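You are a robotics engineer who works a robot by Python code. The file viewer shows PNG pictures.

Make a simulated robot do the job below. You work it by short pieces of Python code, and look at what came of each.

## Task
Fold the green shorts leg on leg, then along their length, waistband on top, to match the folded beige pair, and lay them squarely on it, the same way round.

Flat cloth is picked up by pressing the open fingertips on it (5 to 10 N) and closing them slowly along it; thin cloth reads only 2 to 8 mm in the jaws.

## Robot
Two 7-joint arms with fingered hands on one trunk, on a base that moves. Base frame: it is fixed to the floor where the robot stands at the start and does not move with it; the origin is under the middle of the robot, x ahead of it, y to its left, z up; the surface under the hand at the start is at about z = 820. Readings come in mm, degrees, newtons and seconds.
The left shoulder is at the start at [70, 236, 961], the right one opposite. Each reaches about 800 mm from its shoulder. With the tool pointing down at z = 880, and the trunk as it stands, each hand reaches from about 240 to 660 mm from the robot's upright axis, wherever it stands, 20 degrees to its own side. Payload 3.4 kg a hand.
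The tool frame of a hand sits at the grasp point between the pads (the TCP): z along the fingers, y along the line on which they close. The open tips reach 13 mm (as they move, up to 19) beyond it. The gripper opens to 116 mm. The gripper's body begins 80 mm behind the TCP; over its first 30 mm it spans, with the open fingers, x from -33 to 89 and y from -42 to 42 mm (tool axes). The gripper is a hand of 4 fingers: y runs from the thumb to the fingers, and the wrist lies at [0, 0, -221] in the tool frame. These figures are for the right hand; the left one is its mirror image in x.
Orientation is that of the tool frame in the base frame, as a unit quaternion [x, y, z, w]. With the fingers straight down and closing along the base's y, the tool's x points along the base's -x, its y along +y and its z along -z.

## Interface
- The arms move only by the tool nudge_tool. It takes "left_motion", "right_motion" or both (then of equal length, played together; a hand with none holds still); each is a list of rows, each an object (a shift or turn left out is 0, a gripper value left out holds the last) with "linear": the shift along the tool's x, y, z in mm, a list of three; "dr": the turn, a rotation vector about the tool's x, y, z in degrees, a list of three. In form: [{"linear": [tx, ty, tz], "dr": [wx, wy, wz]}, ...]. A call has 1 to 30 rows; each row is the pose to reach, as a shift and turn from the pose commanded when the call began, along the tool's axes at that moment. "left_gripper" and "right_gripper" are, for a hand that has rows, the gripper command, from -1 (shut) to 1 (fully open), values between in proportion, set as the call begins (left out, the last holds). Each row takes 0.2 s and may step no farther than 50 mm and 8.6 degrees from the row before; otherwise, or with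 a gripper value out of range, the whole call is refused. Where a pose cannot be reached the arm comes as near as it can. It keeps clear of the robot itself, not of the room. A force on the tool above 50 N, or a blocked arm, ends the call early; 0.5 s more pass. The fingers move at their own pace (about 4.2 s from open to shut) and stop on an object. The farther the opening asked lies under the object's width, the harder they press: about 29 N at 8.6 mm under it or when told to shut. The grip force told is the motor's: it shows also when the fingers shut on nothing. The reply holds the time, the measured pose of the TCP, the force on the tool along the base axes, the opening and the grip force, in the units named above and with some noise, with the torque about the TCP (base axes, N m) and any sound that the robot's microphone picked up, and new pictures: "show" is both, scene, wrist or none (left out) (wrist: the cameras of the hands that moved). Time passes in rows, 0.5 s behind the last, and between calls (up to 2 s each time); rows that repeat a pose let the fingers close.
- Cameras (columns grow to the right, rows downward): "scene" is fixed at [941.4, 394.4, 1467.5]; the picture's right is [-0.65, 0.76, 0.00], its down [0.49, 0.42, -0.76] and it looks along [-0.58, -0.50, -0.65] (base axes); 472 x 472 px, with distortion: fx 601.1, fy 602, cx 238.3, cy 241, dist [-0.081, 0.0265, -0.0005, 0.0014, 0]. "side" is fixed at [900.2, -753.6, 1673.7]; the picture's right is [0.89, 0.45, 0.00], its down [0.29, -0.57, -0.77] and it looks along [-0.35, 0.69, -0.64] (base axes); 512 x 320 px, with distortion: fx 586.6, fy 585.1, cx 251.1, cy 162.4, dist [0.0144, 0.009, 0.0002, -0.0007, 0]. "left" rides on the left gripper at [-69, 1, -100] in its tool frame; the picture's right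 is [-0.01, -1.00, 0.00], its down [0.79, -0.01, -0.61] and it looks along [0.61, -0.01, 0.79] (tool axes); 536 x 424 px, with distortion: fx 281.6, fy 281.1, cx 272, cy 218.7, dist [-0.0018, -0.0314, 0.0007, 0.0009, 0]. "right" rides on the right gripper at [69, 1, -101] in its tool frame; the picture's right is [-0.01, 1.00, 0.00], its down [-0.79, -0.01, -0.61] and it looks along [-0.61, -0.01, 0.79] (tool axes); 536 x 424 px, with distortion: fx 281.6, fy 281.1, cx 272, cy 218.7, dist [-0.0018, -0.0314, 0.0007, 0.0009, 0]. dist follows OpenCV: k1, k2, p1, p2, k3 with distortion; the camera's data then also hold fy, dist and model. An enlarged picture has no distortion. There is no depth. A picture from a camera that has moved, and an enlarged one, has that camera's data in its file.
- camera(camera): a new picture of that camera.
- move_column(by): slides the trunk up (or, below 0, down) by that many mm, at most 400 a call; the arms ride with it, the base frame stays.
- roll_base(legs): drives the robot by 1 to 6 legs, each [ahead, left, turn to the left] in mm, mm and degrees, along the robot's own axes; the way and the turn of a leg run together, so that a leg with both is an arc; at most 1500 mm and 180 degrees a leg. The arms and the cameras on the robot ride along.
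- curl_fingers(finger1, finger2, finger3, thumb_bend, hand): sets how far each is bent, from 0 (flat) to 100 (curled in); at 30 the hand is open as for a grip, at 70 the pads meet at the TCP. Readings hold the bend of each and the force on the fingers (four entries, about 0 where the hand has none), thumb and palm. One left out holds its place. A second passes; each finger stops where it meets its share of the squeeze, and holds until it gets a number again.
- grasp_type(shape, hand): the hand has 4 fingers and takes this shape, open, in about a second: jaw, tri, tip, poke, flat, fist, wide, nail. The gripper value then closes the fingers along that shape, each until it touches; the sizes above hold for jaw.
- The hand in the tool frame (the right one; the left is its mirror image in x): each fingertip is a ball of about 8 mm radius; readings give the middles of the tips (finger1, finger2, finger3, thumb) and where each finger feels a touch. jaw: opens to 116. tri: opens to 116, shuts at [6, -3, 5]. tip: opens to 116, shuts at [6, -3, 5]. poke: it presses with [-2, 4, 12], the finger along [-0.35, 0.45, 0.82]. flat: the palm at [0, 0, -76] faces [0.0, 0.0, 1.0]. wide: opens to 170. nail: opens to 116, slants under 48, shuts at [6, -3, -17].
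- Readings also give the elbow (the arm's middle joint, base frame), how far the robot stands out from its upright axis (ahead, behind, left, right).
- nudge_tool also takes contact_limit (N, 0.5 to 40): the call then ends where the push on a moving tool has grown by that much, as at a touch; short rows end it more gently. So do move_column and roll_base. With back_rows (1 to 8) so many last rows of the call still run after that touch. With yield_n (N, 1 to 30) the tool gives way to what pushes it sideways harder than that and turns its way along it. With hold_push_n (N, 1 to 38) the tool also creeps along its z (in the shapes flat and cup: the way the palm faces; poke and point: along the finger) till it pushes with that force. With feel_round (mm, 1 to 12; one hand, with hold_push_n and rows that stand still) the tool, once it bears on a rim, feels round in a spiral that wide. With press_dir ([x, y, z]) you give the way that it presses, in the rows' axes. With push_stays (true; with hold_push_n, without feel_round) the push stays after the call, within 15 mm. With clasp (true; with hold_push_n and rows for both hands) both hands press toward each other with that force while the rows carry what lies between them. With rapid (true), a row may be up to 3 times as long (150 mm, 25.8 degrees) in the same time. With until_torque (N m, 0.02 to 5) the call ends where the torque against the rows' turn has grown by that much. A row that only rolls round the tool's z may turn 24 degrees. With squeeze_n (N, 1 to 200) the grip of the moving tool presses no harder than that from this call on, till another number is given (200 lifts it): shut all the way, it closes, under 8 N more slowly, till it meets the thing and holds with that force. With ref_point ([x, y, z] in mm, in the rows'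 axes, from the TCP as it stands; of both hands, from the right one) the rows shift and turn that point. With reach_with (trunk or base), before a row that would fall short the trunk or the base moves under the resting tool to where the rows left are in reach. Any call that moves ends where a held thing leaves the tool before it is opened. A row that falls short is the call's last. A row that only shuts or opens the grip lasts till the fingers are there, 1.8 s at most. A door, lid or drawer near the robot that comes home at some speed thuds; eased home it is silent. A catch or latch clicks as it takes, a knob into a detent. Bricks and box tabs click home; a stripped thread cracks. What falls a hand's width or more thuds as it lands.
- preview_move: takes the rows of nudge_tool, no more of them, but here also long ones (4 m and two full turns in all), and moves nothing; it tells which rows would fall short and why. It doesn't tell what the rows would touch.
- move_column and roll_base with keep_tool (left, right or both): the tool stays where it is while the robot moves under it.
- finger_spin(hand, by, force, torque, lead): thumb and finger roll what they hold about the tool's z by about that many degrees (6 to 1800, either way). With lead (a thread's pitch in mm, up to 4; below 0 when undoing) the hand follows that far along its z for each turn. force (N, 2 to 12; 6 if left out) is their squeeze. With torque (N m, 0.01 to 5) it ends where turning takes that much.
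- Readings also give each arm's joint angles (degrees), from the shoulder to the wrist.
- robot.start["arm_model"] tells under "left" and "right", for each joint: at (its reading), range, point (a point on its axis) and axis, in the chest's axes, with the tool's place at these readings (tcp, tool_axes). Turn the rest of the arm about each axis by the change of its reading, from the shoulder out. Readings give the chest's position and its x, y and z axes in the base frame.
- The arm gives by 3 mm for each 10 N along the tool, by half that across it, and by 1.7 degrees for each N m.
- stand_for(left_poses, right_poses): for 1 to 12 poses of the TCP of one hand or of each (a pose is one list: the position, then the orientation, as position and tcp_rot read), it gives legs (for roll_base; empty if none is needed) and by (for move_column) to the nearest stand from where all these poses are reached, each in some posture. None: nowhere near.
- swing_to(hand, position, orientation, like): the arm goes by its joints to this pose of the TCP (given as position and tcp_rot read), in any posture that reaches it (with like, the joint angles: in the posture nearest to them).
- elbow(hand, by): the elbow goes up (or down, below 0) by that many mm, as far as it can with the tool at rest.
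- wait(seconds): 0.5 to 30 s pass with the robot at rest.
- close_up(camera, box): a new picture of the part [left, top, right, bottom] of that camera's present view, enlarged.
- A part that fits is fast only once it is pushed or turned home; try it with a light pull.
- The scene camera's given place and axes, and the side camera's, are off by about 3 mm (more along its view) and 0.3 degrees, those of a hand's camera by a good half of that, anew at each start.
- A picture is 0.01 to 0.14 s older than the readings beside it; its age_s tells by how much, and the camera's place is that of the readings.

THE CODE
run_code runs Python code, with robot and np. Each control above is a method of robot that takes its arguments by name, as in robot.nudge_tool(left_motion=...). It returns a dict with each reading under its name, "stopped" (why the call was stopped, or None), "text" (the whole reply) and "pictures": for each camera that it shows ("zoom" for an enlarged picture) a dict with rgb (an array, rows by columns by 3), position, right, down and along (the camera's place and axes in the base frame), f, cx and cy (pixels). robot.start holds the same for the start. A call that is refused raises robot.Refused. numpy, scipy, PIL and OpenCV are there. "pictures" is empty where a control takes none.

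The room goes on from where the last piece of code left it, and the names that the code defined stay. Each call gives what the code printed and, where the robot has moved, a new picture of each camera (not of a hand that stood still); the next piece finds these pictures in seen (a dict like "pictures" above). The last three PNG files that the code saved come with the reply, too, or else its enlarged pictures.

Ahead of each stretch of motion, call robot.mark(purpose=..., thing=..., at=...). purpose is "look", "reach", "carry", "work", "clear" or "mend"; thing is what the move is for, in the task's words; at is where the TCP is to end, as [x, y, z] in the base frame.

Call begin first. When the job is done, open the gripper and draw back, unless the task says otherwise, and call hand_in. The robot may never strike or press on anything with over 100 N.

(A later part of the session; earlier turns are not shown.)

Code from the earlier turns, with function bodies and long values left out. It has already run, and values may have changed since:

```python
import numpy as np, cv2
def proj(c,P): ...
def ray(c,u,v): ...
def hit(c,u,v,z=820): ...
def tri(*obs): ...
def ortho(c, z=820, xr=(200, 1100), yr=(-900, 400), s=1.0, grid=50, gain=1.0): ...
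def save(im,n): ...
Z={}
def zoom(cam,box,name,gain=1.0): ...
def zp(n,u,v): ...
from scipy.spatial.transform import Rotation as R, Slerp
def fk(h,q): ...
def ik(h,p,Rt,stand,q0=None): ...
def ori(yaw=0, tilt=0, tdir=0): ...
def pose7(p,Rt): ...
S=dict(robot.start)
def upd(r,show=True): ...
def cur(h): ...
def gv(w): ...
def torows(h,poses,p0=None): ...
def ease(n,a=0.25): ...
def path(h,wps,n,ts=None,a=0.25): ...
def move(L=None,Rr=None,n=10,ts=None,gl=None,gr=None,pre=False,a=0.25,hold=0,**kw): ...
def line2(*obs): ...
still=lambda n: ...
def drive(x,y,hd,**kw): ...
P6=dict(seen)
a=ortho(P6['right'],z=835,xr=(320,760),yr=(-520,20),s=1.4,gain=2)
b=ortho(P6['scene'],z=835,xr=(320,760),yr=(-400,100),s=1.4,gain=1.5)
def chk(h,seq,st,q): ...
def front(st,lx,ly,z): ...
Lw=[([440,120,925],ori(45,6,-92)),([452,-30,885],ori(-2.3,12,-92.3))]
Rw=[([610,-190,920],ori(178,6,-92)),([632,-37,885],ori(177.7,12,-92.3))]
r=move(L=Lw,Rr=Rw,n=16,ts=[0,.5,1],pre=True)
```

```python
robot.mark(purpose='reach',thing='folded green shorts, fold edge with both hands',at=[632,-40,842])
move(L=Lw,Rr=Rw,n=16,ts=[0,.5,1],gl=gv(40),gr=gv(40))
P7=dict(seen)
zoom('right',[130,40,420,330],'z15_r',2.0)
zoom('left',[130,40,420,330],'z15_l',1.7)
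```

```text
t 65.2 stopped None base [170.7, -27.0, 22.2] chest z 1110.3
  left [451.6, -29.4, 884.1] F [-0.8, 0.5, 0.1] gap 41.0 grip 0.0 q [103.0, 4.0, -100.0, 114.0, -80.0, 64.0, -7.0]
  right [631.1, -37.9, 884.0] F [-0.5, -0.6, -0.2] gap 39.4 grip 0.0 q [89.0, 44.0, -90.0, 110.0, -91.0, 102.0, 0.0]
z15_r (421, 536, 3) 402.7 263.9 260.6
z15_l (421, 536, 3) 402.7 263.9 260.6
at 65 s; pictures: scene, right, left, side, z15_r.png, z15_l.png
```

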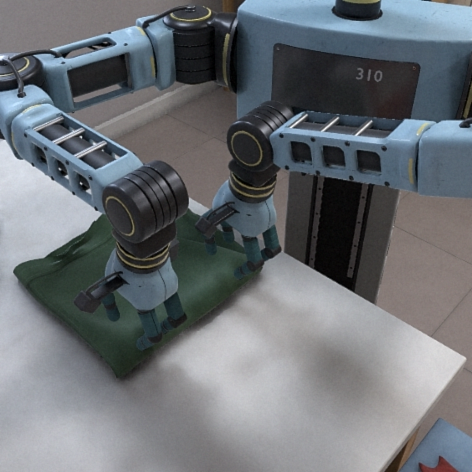

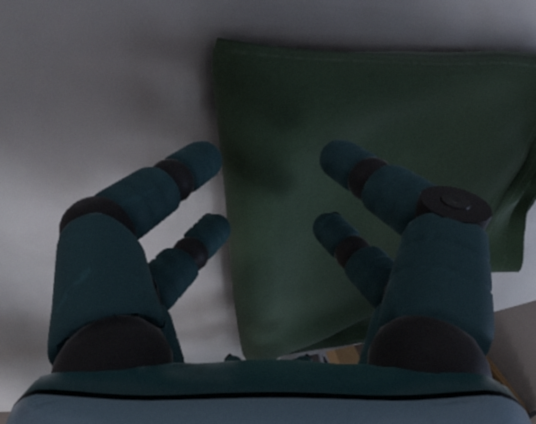

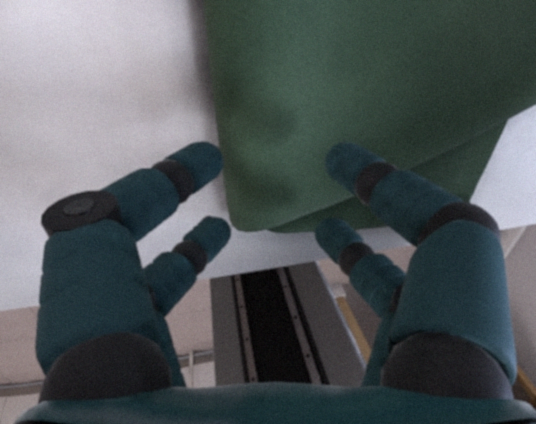

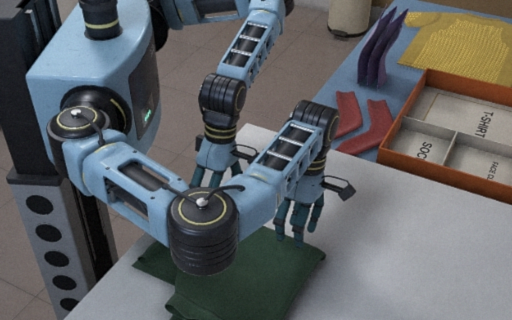

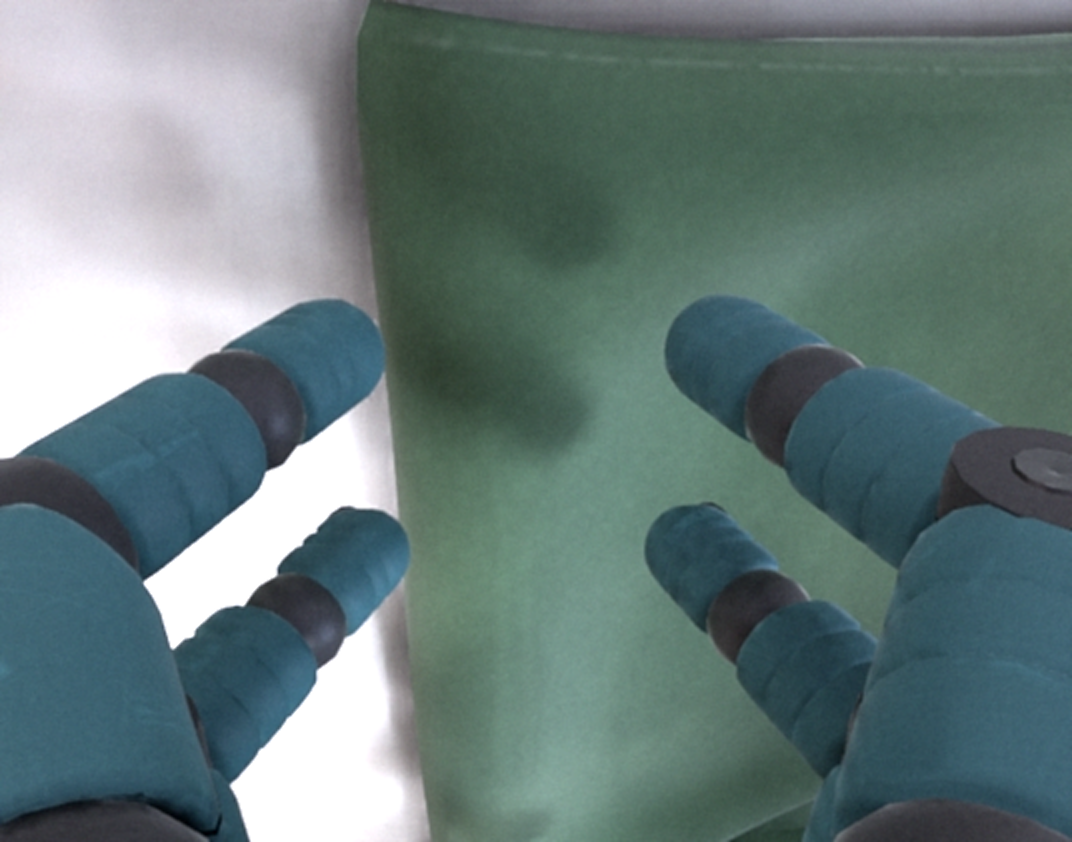

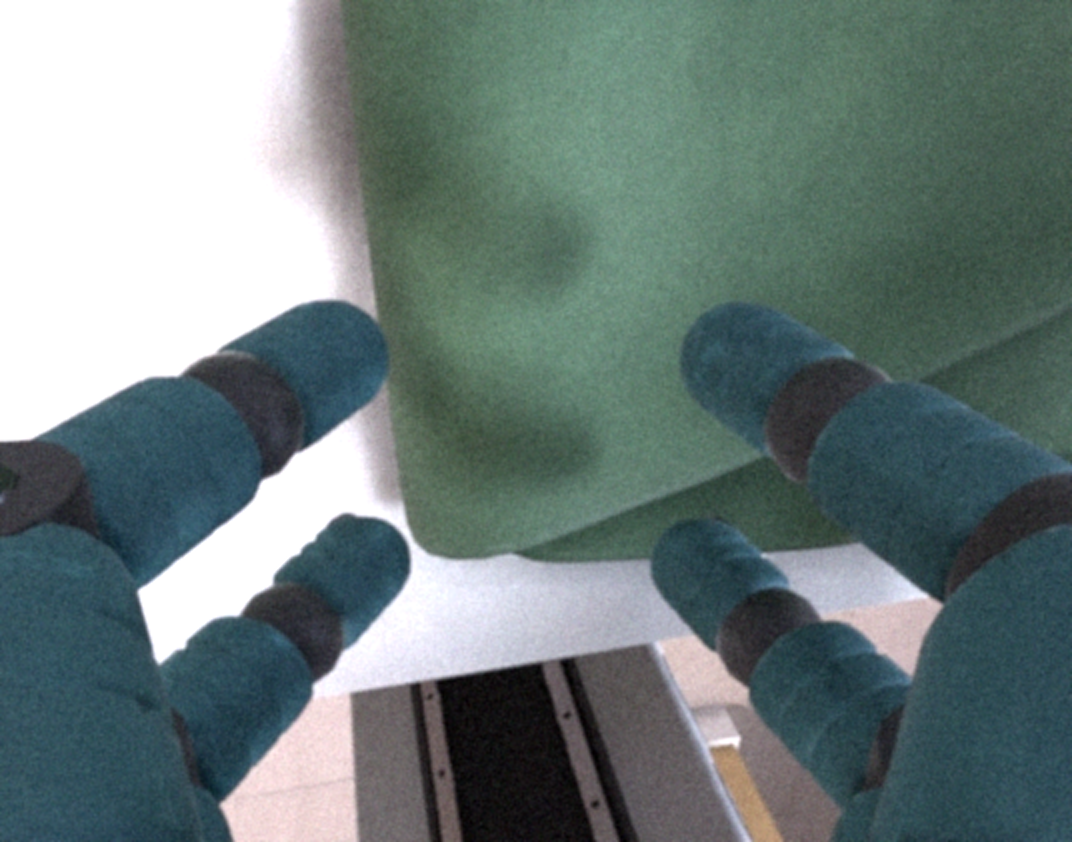

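```python
print('R edge',[hit(*zp('z15_r',u,v),837).round(1) for u,v in((372,0),(358,45),(365,200),(392,440),(415,700),(430,835))])
print('R side',[hit(*zp('z15_r',u,v),840).round(1) for u,v in((450,15),(700,38),(1050,36))])
print('L edge',[hit(*zp('z15_l',u,v),837).round(1) for u,v in((342,5),(362,200),(392,420),(408,520),(450,557))])
for h in('left','right'):
    p,Rm=cur(h); print(h,[(p+Rm@np.array(t)).round(1).tolist() for t in S[h+'_fingertips']])
```

```text
R edge [array([689.1, -26.6, 837. ]), array([683.5, -23.5, 837. ]), array([660.9, -20.8, 837. ]), array([613.3, -18.4, 837. ]), array([532.7, -12.6, 837. ]), array([468.5,  -9. , 837. ])]
R side [array([686.8, -37.7, 840. ]), array([681.1, -77.8, 840. ]), array([ 676.9, -143.2,  840. ])]
L edge [array([509.7, -12.5, 837. ]), array([481.6, -11.1, 837. ]), array([438.4, -10.5, 837. ]), array([412.7, -10.6, 837. ]), array([400.1, -18.9, 837. ])]
left [[471.5, -3.4, 874.5], [434.1, -2.1, 874.7], [431.3, -55.9, 885.8], [468.6, -58.1, 886.5]]
right [[649.2, -65.7, 884.8], [611.3, -65.7, 885.2], [612.3, -10.3, 873.3], [650.4, -12.2, 872.6]]
at 65 s; pictures: none, as the robot has not moved
```

```python
move(L=[([452,-24,850],ori(-1,12,-91))],Rr=[([632,-32.5,850],ori(177.3,12,-92.7))],n=4)
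r=upd(robot.nudge_tool(left_motion=still(7),right_motion=still(7),hold_push_n=7))
for h in('left','right'):
    p,Rm=cur(h); print(h,[(p+Rm@np.array(t)).round(1).tolist() for t in S[h+'_fingertips']],S[h+'_torque'])
zoom('right',[130,40,420,330],'z16_r',2.2)
zoom('left',[130,40,420,330],'z16_l',1.8)
```

```text
t 66.4 stopped None base [170.7, -27.0, 22.2] chest z 1110.3
  left [451.9, -23.7, 850.6] F [-0.5, 0.1, -0.3] gap 41.0 grip 0.0 q [101.0, 4.0, -105.0, 115.0, -85.0, 61.0, -5.0]
  right [631.8, -31.7, 850.0] F [0.0, 0.1, 0.1] gap 39.4 grip 0.0 q [85.0, 42.0, -92.0, 108.0, -95.0, 98.0, 1.0]
t 68.6 stopped None base [170.7, -27.0, 22.2] chest z 1110.5
  left [452.2, -25.2, 839.4] F [0.4, 1.8, 8.5] gap 40.6 grip 0.1 q [100.0, 2.0, -106.0, 114.0, -86.0, 60.0, -4.0]
  right [632.1, -33.5, 838.9] F [0.0, 1.4, 6.9] gap 39.6 grip 0.0 q [84.0, 43.0, -93.0, 108.0, -96.0, 96.0, 0.0]
left [[471.7, -0.1, 830.1], [433.0, 1.3, 830.7], [432.5, -52.1, 840.8], [469.8, -53.6, 841.5]] [0.17, -0.11, 0.03]
right [[649.9, -63.2, 840.6], [612.0, -61.1, 839.6], [613.7, -5.6, 828.3], [651.7, -7.8, 827.9]] [0.1, -0.05, -0.02]
z16_r (421, 536, 3) 402.7 263.9 260.6
z16_l (421, 536, 3) 402.7 263.9 260.6
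at 69 s; pictures: scene, right, left, side, z16_r.png, z16_l.png
```

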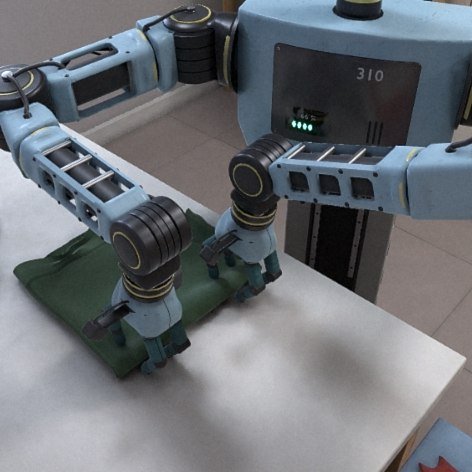

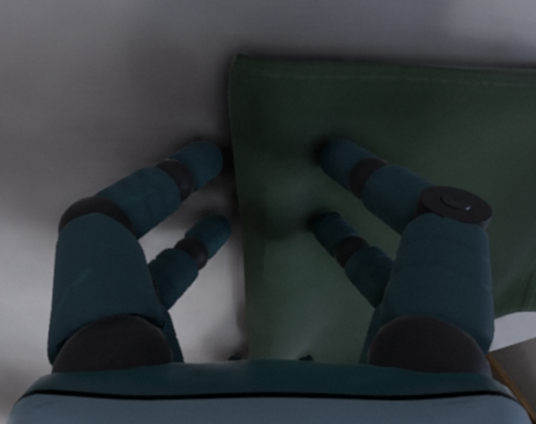

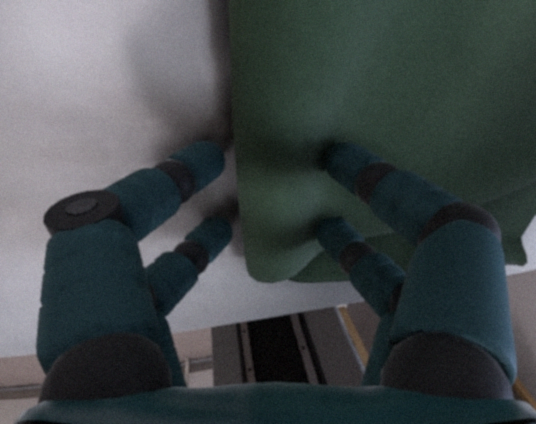

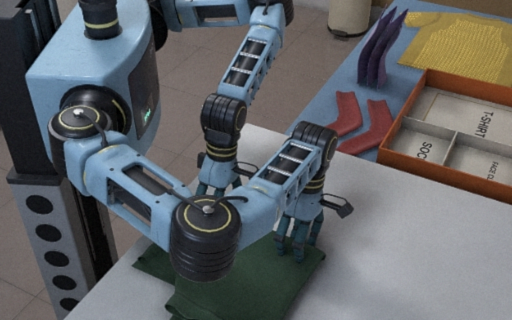

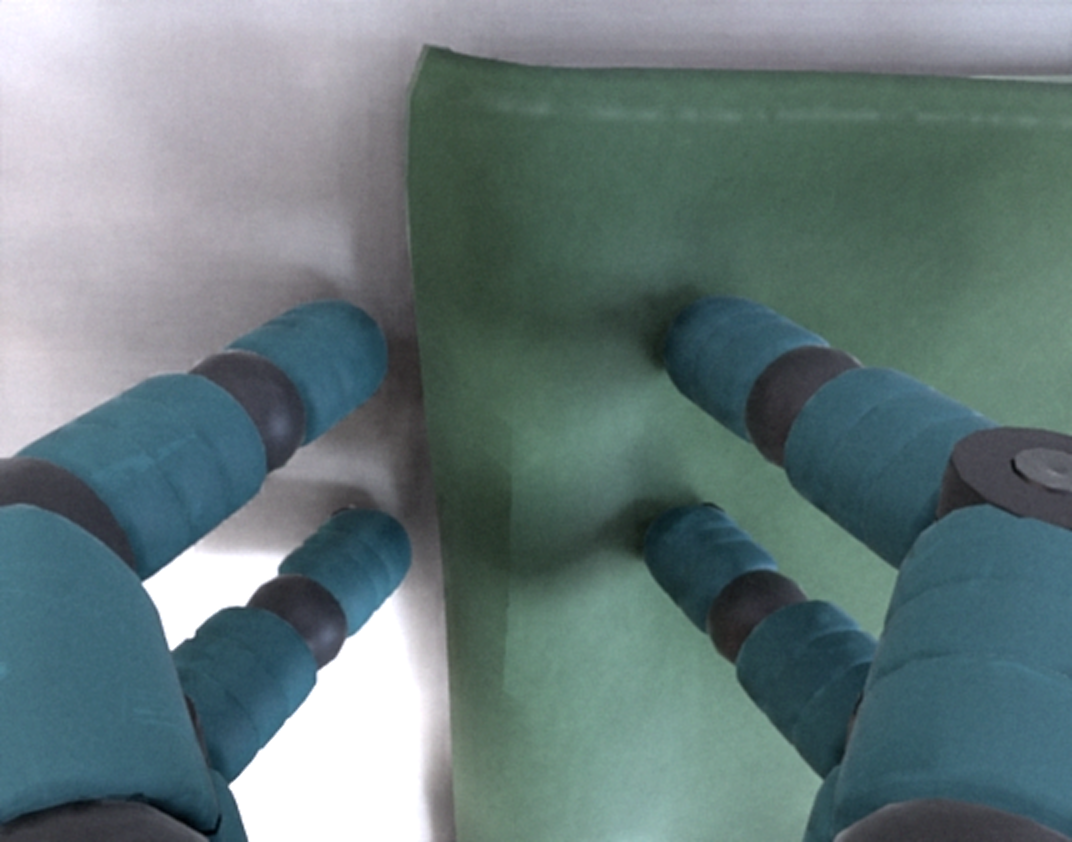

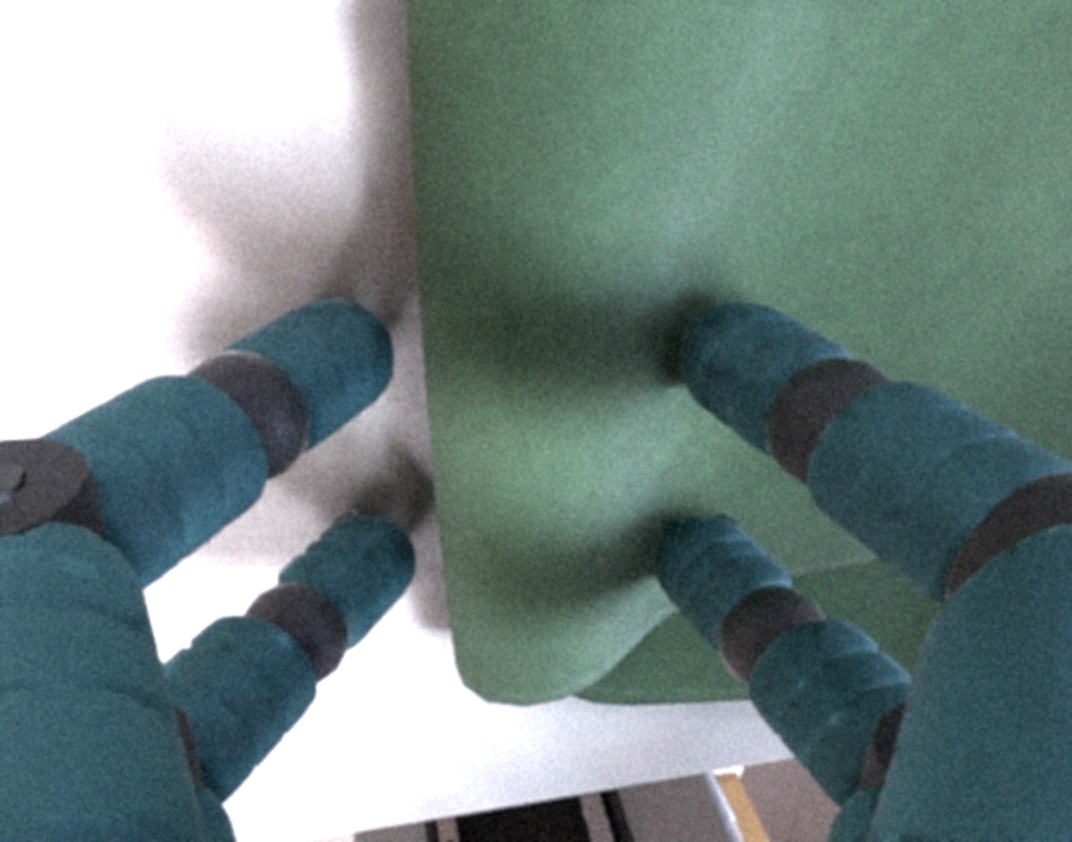

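```python
robot.mark(purpose='reach',thing='folded green shorts, pinch the fold edge',at=[631,-48,838])
args={}
for h in('left','right'):
    p,Rm=cur(h)
    poses=[(p+np.array([-0.04,-1,-0.1])*min(15,2.6*(i+1)),R.from_rotvec(np.array([-1,0.04,0])*np.radians(min(6,1.0*(i+1)))).as_matrix()@Rm) for i in range(11)]
    args[h+'_motion']=torows(h,poses); args[h+'_gripper']=-1
    print(h,poses[-1][1][:,2].round(2))
r=upd(robot.nudge_tool(**args,hold_push_n=7))
for h in('left','right'):
    p,Rm=cur(h); print(h,[(p+Rm@np.array(t)).round(1).tolist() for t in S[h+'_fingertips']],S[h+'_torque'])
zoom('right',[130,40,420,330],'z17_r',2.2)
zoom('left',[130,60,420,350],'z17_l',1.8)
zoom('scene',[60,230,290,400],'z17_sc',1.7)
```

```text
left [-0.01 -0.3  -0.95]
right [-0.01 -0.3  -0.95]
t 71.4 stopped None base [170.7, -27.0, 22.2] chest z 1110.4
  left [451.3, -40.4, 841.1] F [2.0, 1.3, 8.7] gap 5.3 grip 29.1 q [97.0, 5.0, -105.0, 115.0, -88.0, 56.0, -5.0]
  right [630.3, -48.7, 839.7] F [-1.5, -0.3, 9.1] gap 8.9 grip 28.5 q [85.0, 41.0, -95.0, 106.0, -96.0, 102.0, 1.0]
left [[470.2, -28.1, 834.1], [432.5, -31.0, 833.1], [432.0, -50.4, 839.5], [470.6, -48.1, 839.2]] [-0.2, -0.05, 0.0]
right [[648.6, -61.0, 839.0], [610.2, -59.3, 838.4], [611.6, -39.9, 834.7], [650.5, -43.0, 835.8]] [-0.13, 0.12, -0.03]
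z17_r (421, 536, 3) 402.7 263.9 260.6
z17_l (421, 536, 3) 403.7 263.8 231.0
z17_sc (472, 472, 3) 1218.7 366.6 83.9
at 72 s; pictures: scene, right, left, side, z17_r.png, z17_l.png, z17_sc.png
```

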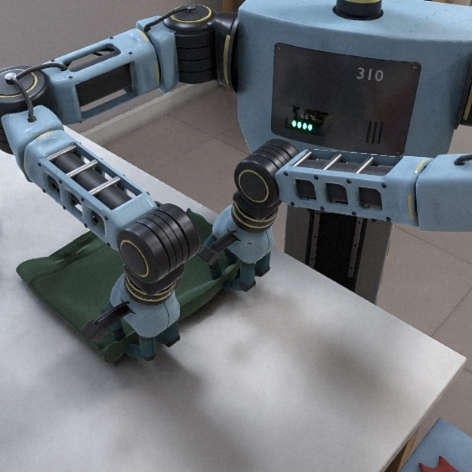

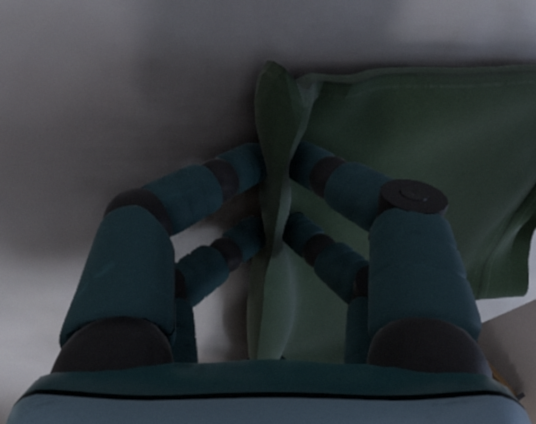

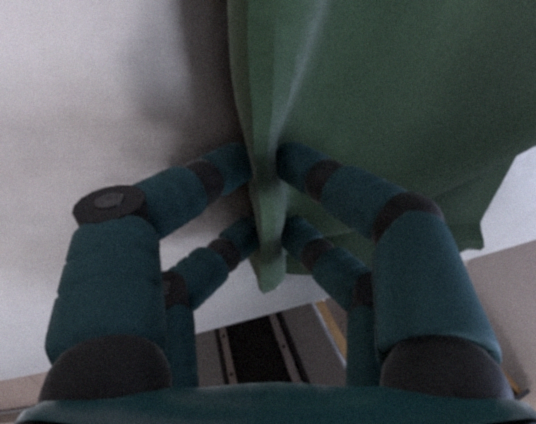

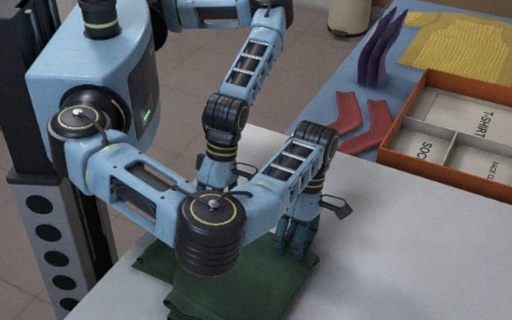

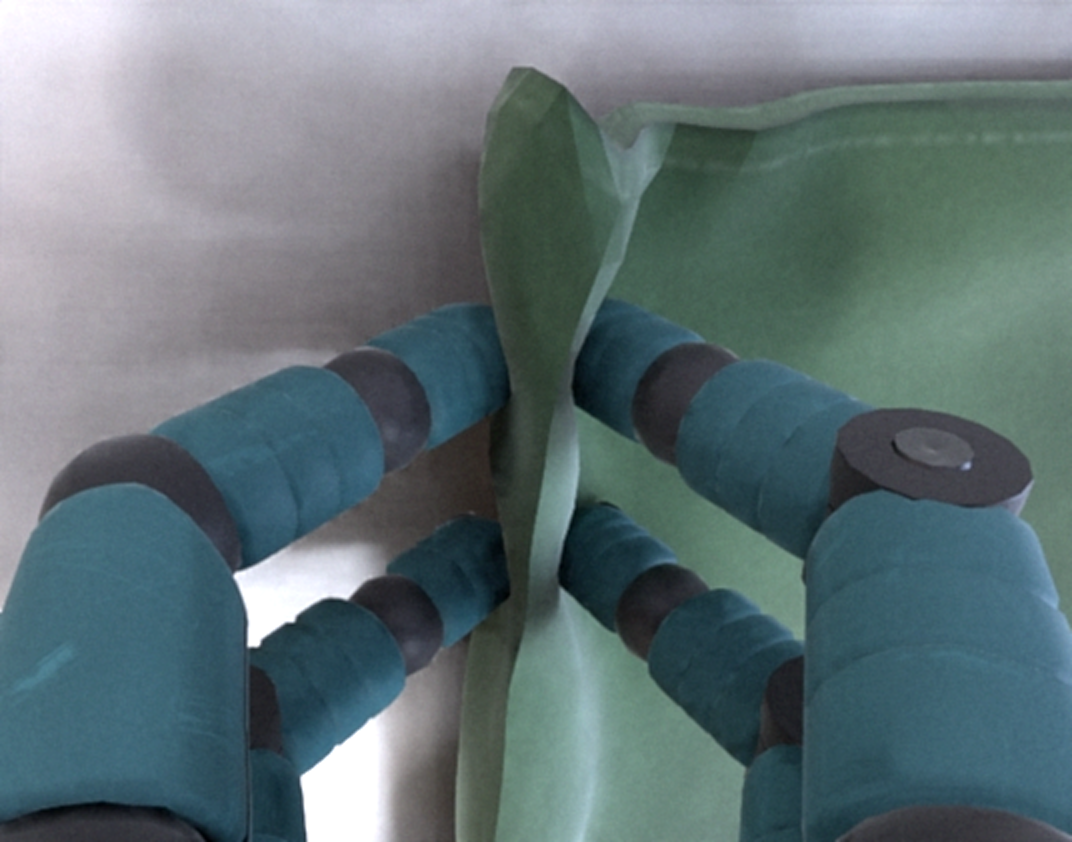

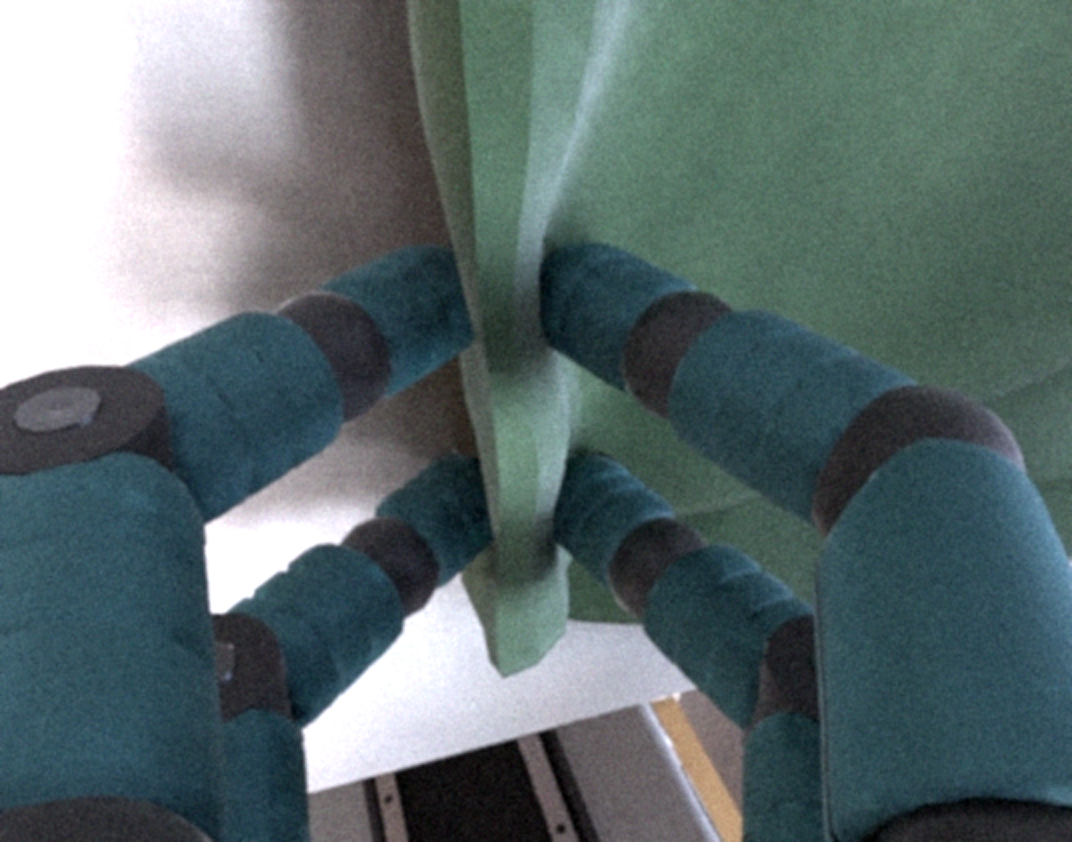

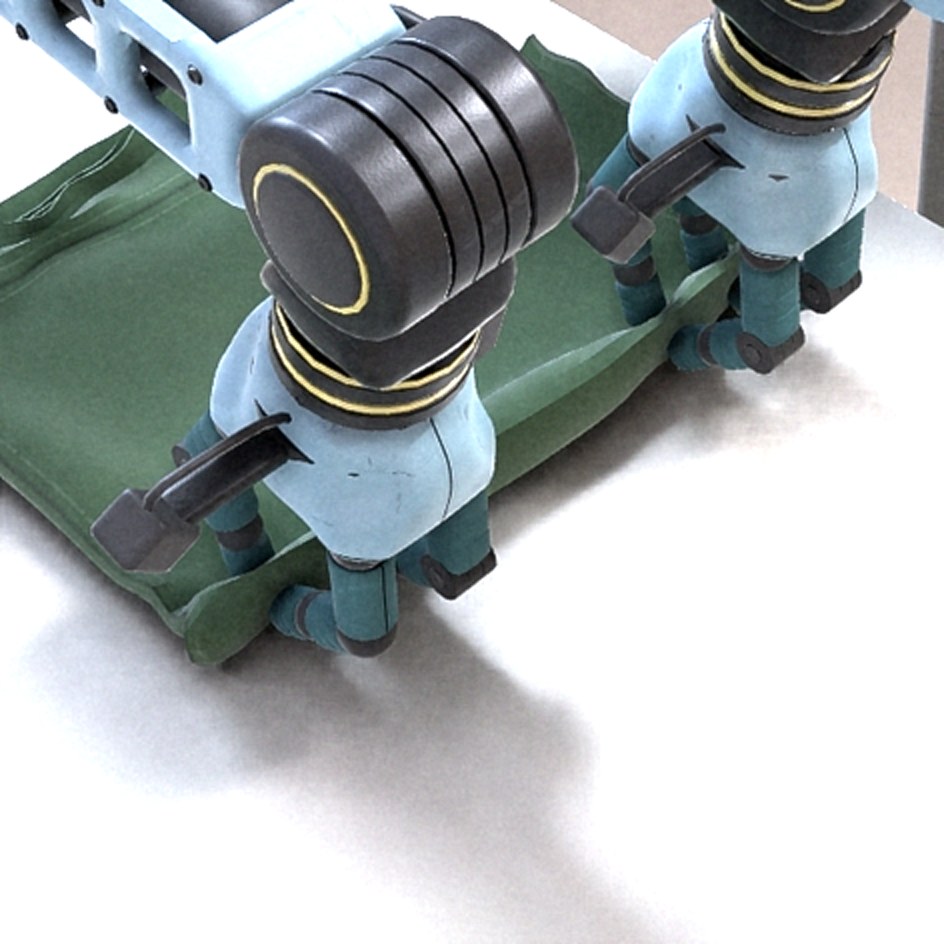

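```python
robot.mark(purpose='carry',thing='folded green shorts onto the beige pair',at=[867,-556,868])
upd(robot.move_column(by=90))
pl,_=cur('left');pr,_=cur('right'); half=np.linalg.norm((pr-pl)[:2])/2; print(half)
def pair(c,ang,tilt=0,z=None):
    # ang: heading of the fold's outward normal; tilt>0: fingers lean toward the trailing cloth
    a=np.radians(ang); rgt=np.array([np.sin(a),-np.cos(a),0]); c=np.array(c,float)
    return (c-half*rgt,ori(ang-88.5,tilt,ang+180)),(c+half*rgt,ori(ang+90,tilt,ang+180))
W=[pair([538,-70,1025],85,8),pair([510,-45,1095],60,2),pair([475,3,1112],30.7,0)]
Lw=[w[0] for w in W];Rw=[w[1] for w in W]
r=move(L=Lw,Rr=Rw,n=20,ts=[0,.3,.65,1],pre=True)
if 'every row' in r['text']: move(L=Lw,Rr=Rw,n=20,ts=[0,.3,.65,1])
```

```text
t 73.9 stopped None base [170.6, -27.0, 22.2] chest z 1200.0
  left [451.6, -40.9, 926.2] F [1.7, -0.3, -1.7] gap 5.3 grip 29.3 q [97.0, 4.0, -106.0, 114.0, -88.0, 55.0, -5.0]
  right [631.1, -49.5, 925.7] F [-2.1, 0.4, -1.2] gap 8.2 grip 29.2 q [85.0, 41.0, -95.0, 107.0, -96.0, 101.0, 1.0]
89.85294931163918
every row is in reach
left fingertips at the last pose, as now bent (base frame): [[451.0, 72.0, 1110.0], [428.0, 102.0, 1108.0], [411.0, 92.0, 1108.0], [433.0, 61.0, 1109.0]]
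right fingertips at the last pose, as now bent (base frame): [[521.0, -95.0, 1109.0], [503.0, -62.0, 1108.0], [519.0, -52.0, 1111.0], [536.0, -85.0, 1111.0]]
t 78.7 stopped None base [170.7, -27.0, 22.2] chest z 1200.3
  left [429.8, 80.6, 1112.8] F [0.4, -1.6, -0.8] gap 5.5 grip 28.8 q [107.0, 19.0, -77.0, 120.0, -67.0, 98.0, -66.0]
  right [521.0, -73.2, 1112.8] F [-1.1, 1.6, -1.0] gap 8.2 grip 29.0 q [106.0, 59.0, -75.0, 135.0, -64.0, 104.0, 72.0]
at 79 s; pictures: scene, right, left, side
```

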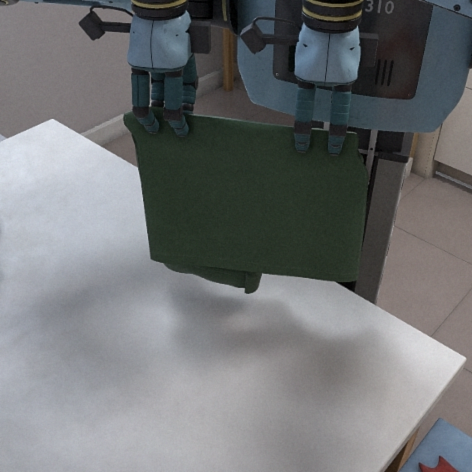

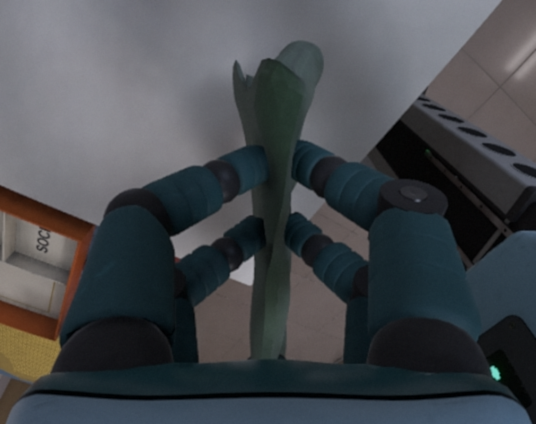

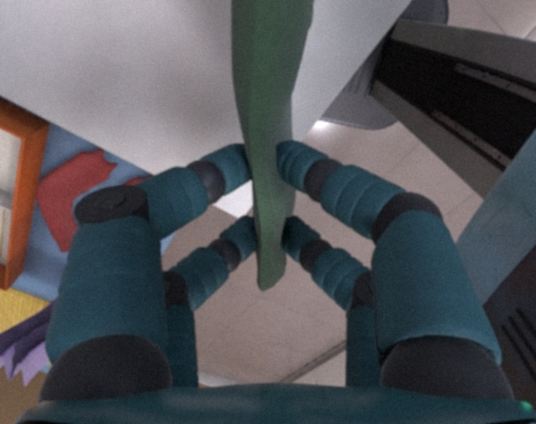

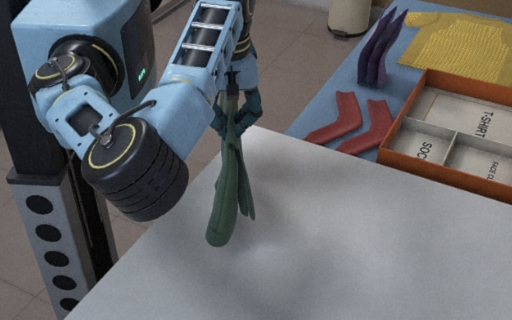

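```python
P8=dict(seen)
zoom('scene',[110,80,390,310],'z18_sc',2.0)
zoom('side',[170,80,300,260],'z18_sd',1.8)
n=np.array([np.cos(np.radians(30.7)),np.sin(np.radians(30.7)),0]); c0=np.array([475,3,1112.])
def onplane(c,u,v,off=0):
    d=ray(c,u,v); p=c['position']+d*((c0+off*n-c['position'])@n)/(d@n); return p.round()
for nm,u,v,off in(('top R',125,114,0),('top mid',240,122,0),('top L',358,134,0),('hem R',151,259,15),('hem L',356,281,10),('waist L',250,293,-10),('waist mid',200,280,-10)):
    print(nm,onplane(P8['scene'],u,v,off))
```

```text
z18_sc (472, 472, 3) 1003.5 216.4 313.5
z18_sd (320, 512, 3) 1040.2 284.5 146.5
top R [ 549. -121. 1126.]
top mid [ 478.   -2. 1128.]
top L [ 410.  113. 1126.]
hem R [ 553. -100.  912.]
hem L [406. 139. 912.]
waist L [463.   4. 844.]
waist mid [500. -59. 858.]
at 80 s; pictures: z18_sc.png, z18_sd.png
```

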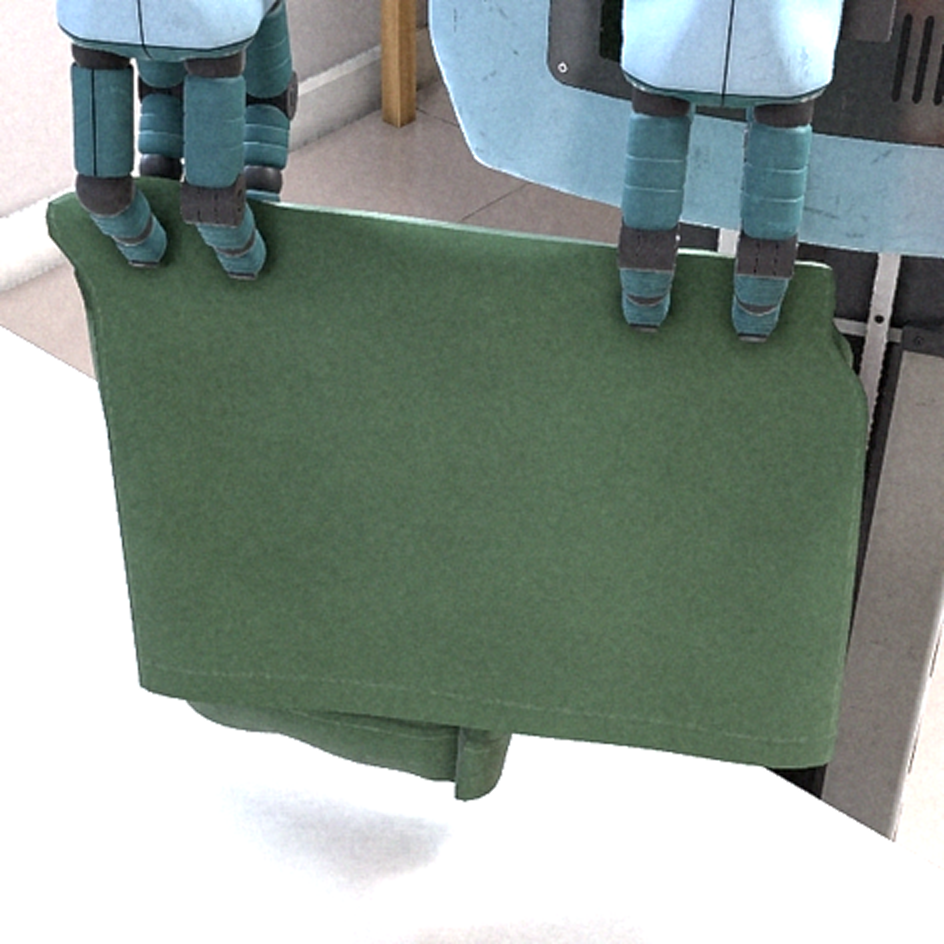

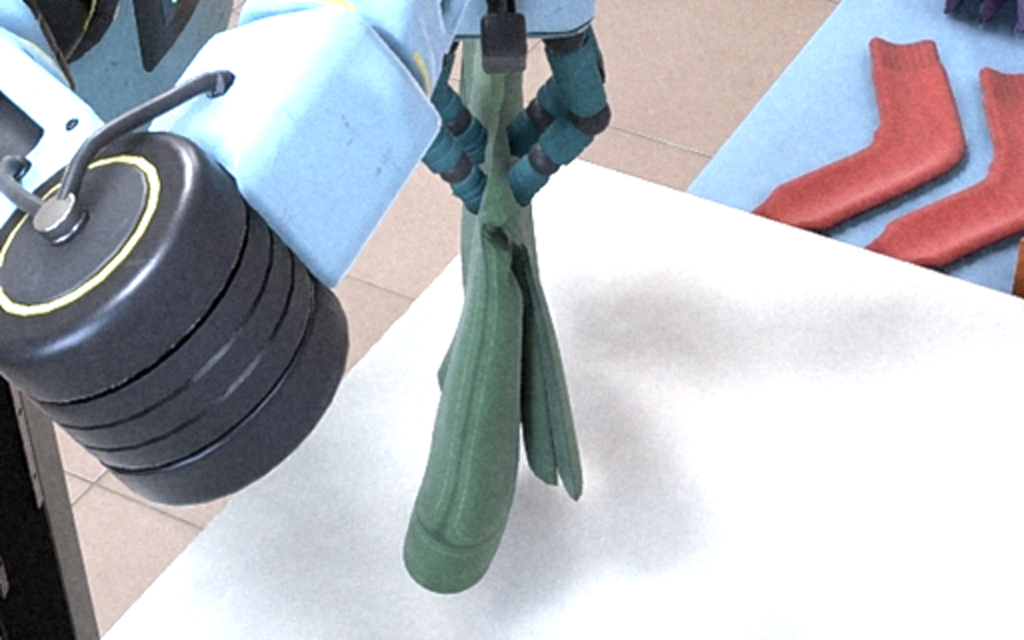

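```python
print('hem R',tri(zp('z18_sc',141,686),zp('z18_sd',578,498)))
print('top R',tri(zp('z18_sc',50,225),zp('z18_sd',487,235)))
print('waist R',hit(*zp('z18_sd',440,592),870),onplane(*zp('z18_sd',440,592),-22))
d=ray(*zp('z18_sd',440,592)); c=Z['z18_sd']['position']; rg=np.array([np.sin(np.radians(30.7)),-np.cos(np.radians(30.7)),0])
for s in (125,135,145): print(s,(c+d*((c0+s*rg-c)@rg)/(d@rg)).round())
r=robot.stand_for(left_poses=[pose7([865,-377,868],ori(-87))],right_poses=[pose7([869,-556,868],ori(91.5))]); print(r['text'])
```

```text
hem R (array([565.27491429, -87.01509371, 925.8361078 ]), [2.1280434975324183, 2.12804349753248])
top R (array([ 543.77753123, -128.8581573 , 1112.53574614]), [1.3349828207091228, 1.3349828207092662])
waist R [ 509.76842386 -131.7334925   870.        ] [ 872. -708. 1615.]
125 [ 505. -124.  861.]
135 [ 511. -133.  872.]
145 [ 516. -141.  882.]
legs: [[75.0, -300.0, 0.0], [0.0, 0.0, -30.0]]
by: -100.0
at 80 s; pictures: scene, side
```

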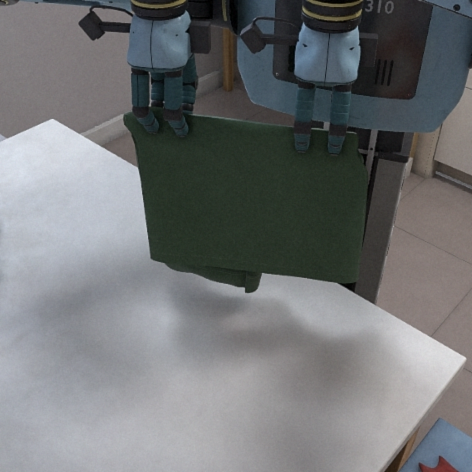

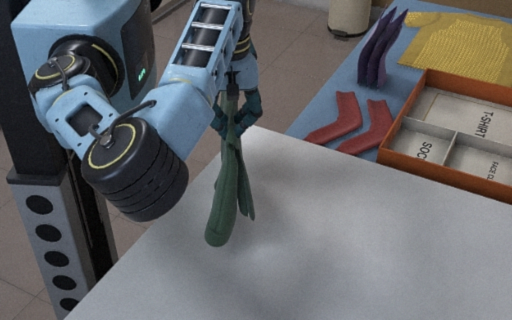

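```python
drive(305,-350,-7)
P9=dict(seen)
```

```text
t 83.0 stopped None base [307.2, -352.1, -7.2] chest z 1200.3
  left [582.6, -383.2, 1112.8] F [0.7, -1.4, -1.2] gap 5.3 grip 29.2 q [107.0, 19.0, -77.0, 120.0, -67.0, 98.0, -66.0]
  right [587.3, -561.9, 1112.5] F [0.0, 2.2, -1.3] gap 8.2 grip 29.2 q [106.0, 59.0, -75.0, 135.0, -64.0, 104.0, 72.0]
at 83 s; pictures: scene, right, left, side
```

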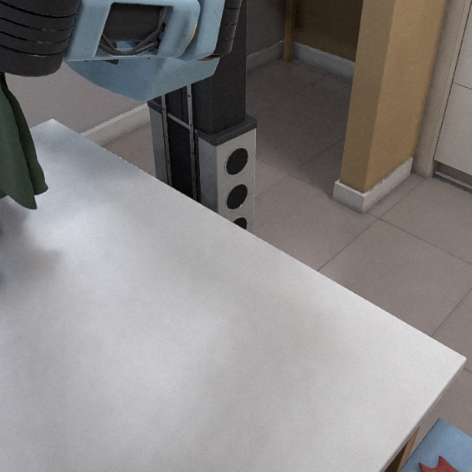

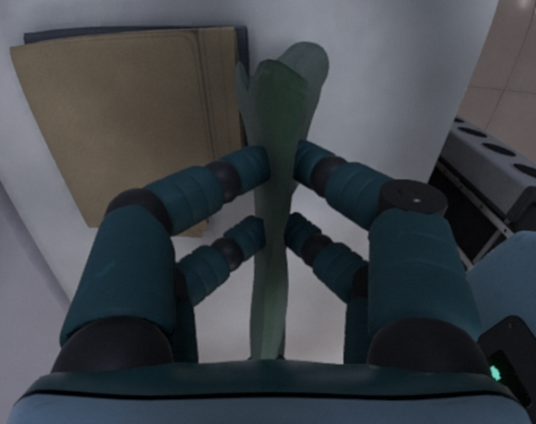

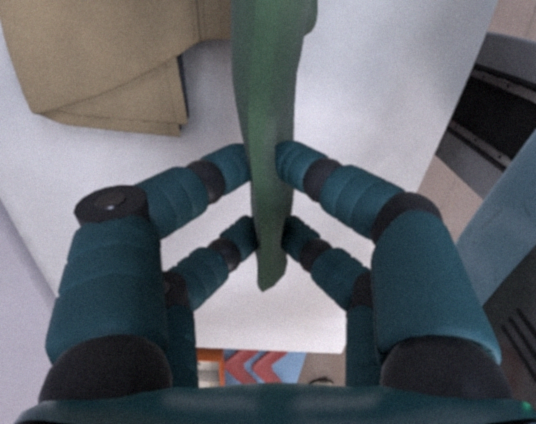

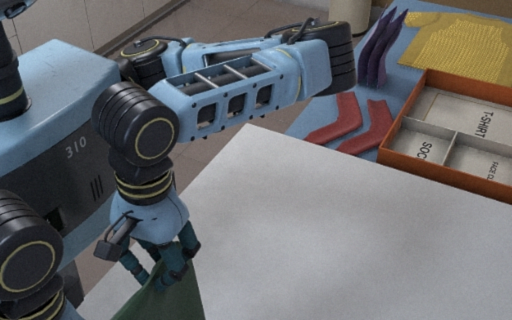

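```python
print('fold R corner',tri((P9['right'],10,48),zp('z2_wallR',178,80)))
print('waist R corner',tri((P9['right'],234,27),zp('z_beige2',90,322)))
print('fold L corner',tri((P9['left'],34,113),zp('z2_beige',392,738),zp('z_beige1',770,716)))
print('hem corner',tri((P9['left'],179.5,136),zp('z_beige1',790,198)))
a=ortho(P9['right'],z=843,xr=(520,960),yr=(-700,-240),s=1.5,gain=1.7);b=ortho(P9['left'],z=841,xr=(520,960),yr=(-700,-240),s=1.5,gain=1.4)
save(np.hstack([b,a]),'o2.png')
```

```text
fold R corner (array([ 641.41874569, -132.22951813, 1229.65871977]), [81.28795142037939, 81.28795142037961])
waist R corner (array([ 470.2468327 , -175.63632499, 1200.87886024]), [96.10606616285123, 96.10606616285112])
fold L corner (array([ 499.04928722, -139.20526448, 1284.02476647]), [129.47204079172943, 192.0549382125344, 153.35959169727045])
hem corner (array([ 390.04598295, -114.45231135, 1304.37692454]), [105.76965004501922, 105.7696500450193])
at 83 s; pictures: o2.png
```

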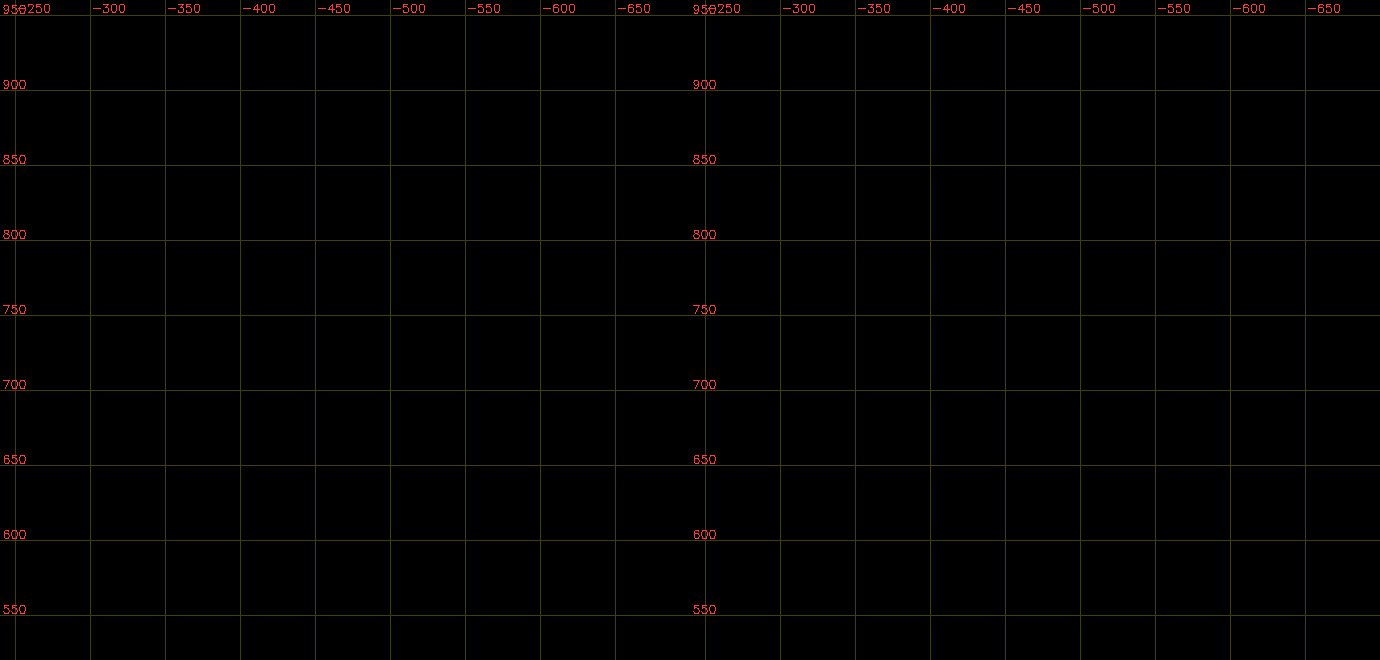

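```python
def snap(*cams): return {c:robot.camera(camera=c)['pictures'][c] for c in cams}
P9=snap('left','right')
print('fold R corner',tri((P9['right'],10,48),zp('z2_wallR',178,80)))
print('waist R corner',tri((P9['right'],234,27),zp('z_beige2',90,322)))
print('fold L corner',tri((P9['left'],34,113),zp('z2_beige',392,738),zp('z_beige1',770,716)))
print('hem corner',tri((P9['left'],179.5,136),zp('z_beige1',790,198)))
a=ortho(P9['right'],z=843,xr=(520,960),yr=(-700,-240),s=1.5,gain=1.7);b=ortho(P9['left'],z=841,xr=(520,960),yr=(-700,-240),s=1.5,gain=1.4)
save(np.hstack([b,a]),'o2.png')
```

```text
fold R corner (array([ 890.92497965, -598.66759272,  850.0520707 ]), [0.973736098322306, 0.973736098322409])
waist R corner (array([ 627.679614  , -612.08138522,  845.54550945]), [1.6951213670859715, 1.695121367086212])
fold L corner (array([ 887.48508169, -327.6026478 ,  849.66641798]), [1.3265365891425092, 2.3625808263223202, 3.480013566068551])
hem corner (array([ 703.70526613, -300.92148374,  839.8409908 ]), [1.5819097545422898, 1.581909754542282])
at 84 s; pictures: o2.png
```

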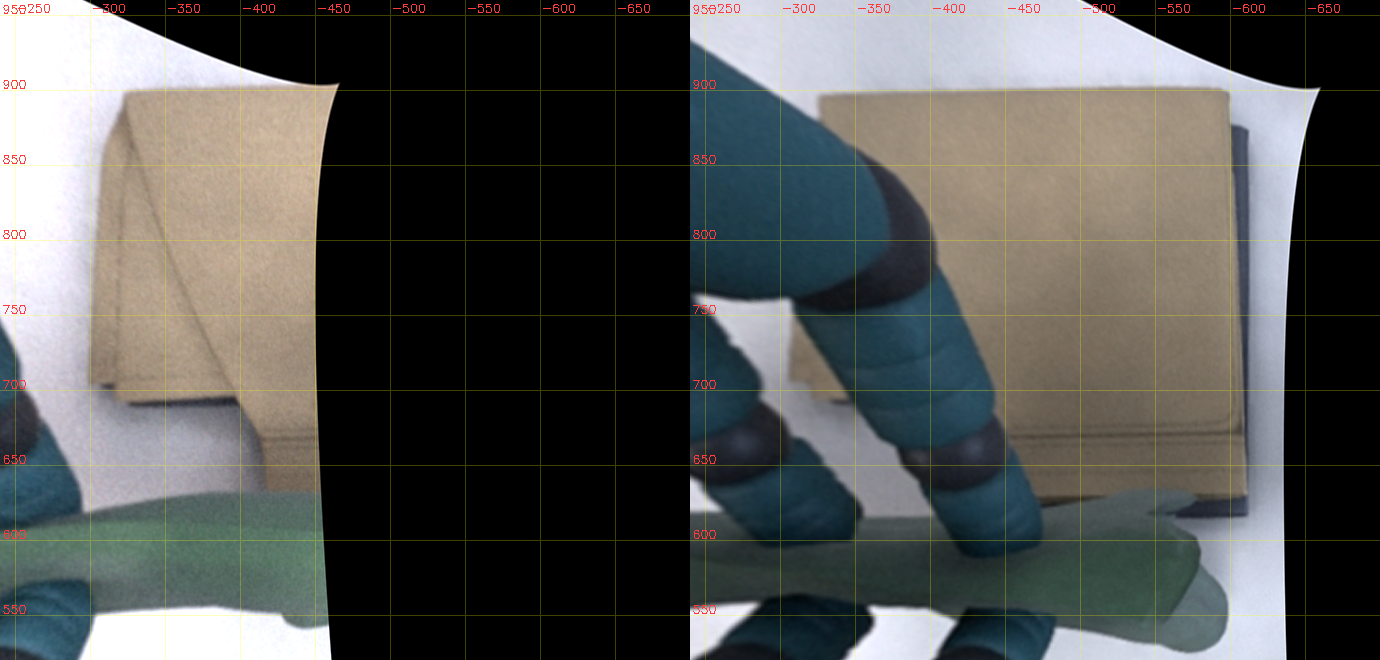

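```python
robot.mark(purpose='carry',thing='folded green shorts, lay them on the beige pair',at=[866,-549,876])
pts=[(606,-467,1066,0),(640,-465,1030,0),(715,-463,990,2),(790,-461,932,4),(832,-460,897,4),(859,-459,881,4)]
W=[pair([x,y,z],1.5,t) for x,y,z,t in pts]
Lw=[w[0] for w in W];Rw=[w[1] for w in W]
r=move(L=Lw,Rr=Rw,n=24,a=0.2,pre=True)
if 'every row' in r['text']: move(L=Lw,Rr=Rw,n=24,a=0.2)
```

```text
every row is in reach
left fingertips at the last pose, as now bent (base frame): [[871.0, -387.0, 877.0], [866.0, -349.0, 875.0], [847.0, -350.0, 877.0], [851.0, -389.0, 878.0]]
right fingertips at the last pose, as now bent (base frame): [[850.0, -567.0, 877.0], [851.0, -529.0, 877.0], [869.0, -528.0, 879.0], [868.0, -565.0, 879.0]]
t 89.6 stopped None base [307.2, -352.1, -7.2] chest z 1199.6
  left [856.1, -368.3, 881.6] F [-2.4, -1.6, 1.2] gap 5.3 grip 29.1 q [82.0, 11.0, -95.0, 58.0, -90.0, 82.0, -122.0]
  right [861.4, -547.0, 882.2] F [-1.6, 1.8, 0.7] gap 8.2 grip 29.3 q [81.0, 17.0, -93.0, 55.0, -92.0, 84.0, 30.0]
at 90 s; pictures: scene, right, left, side
```

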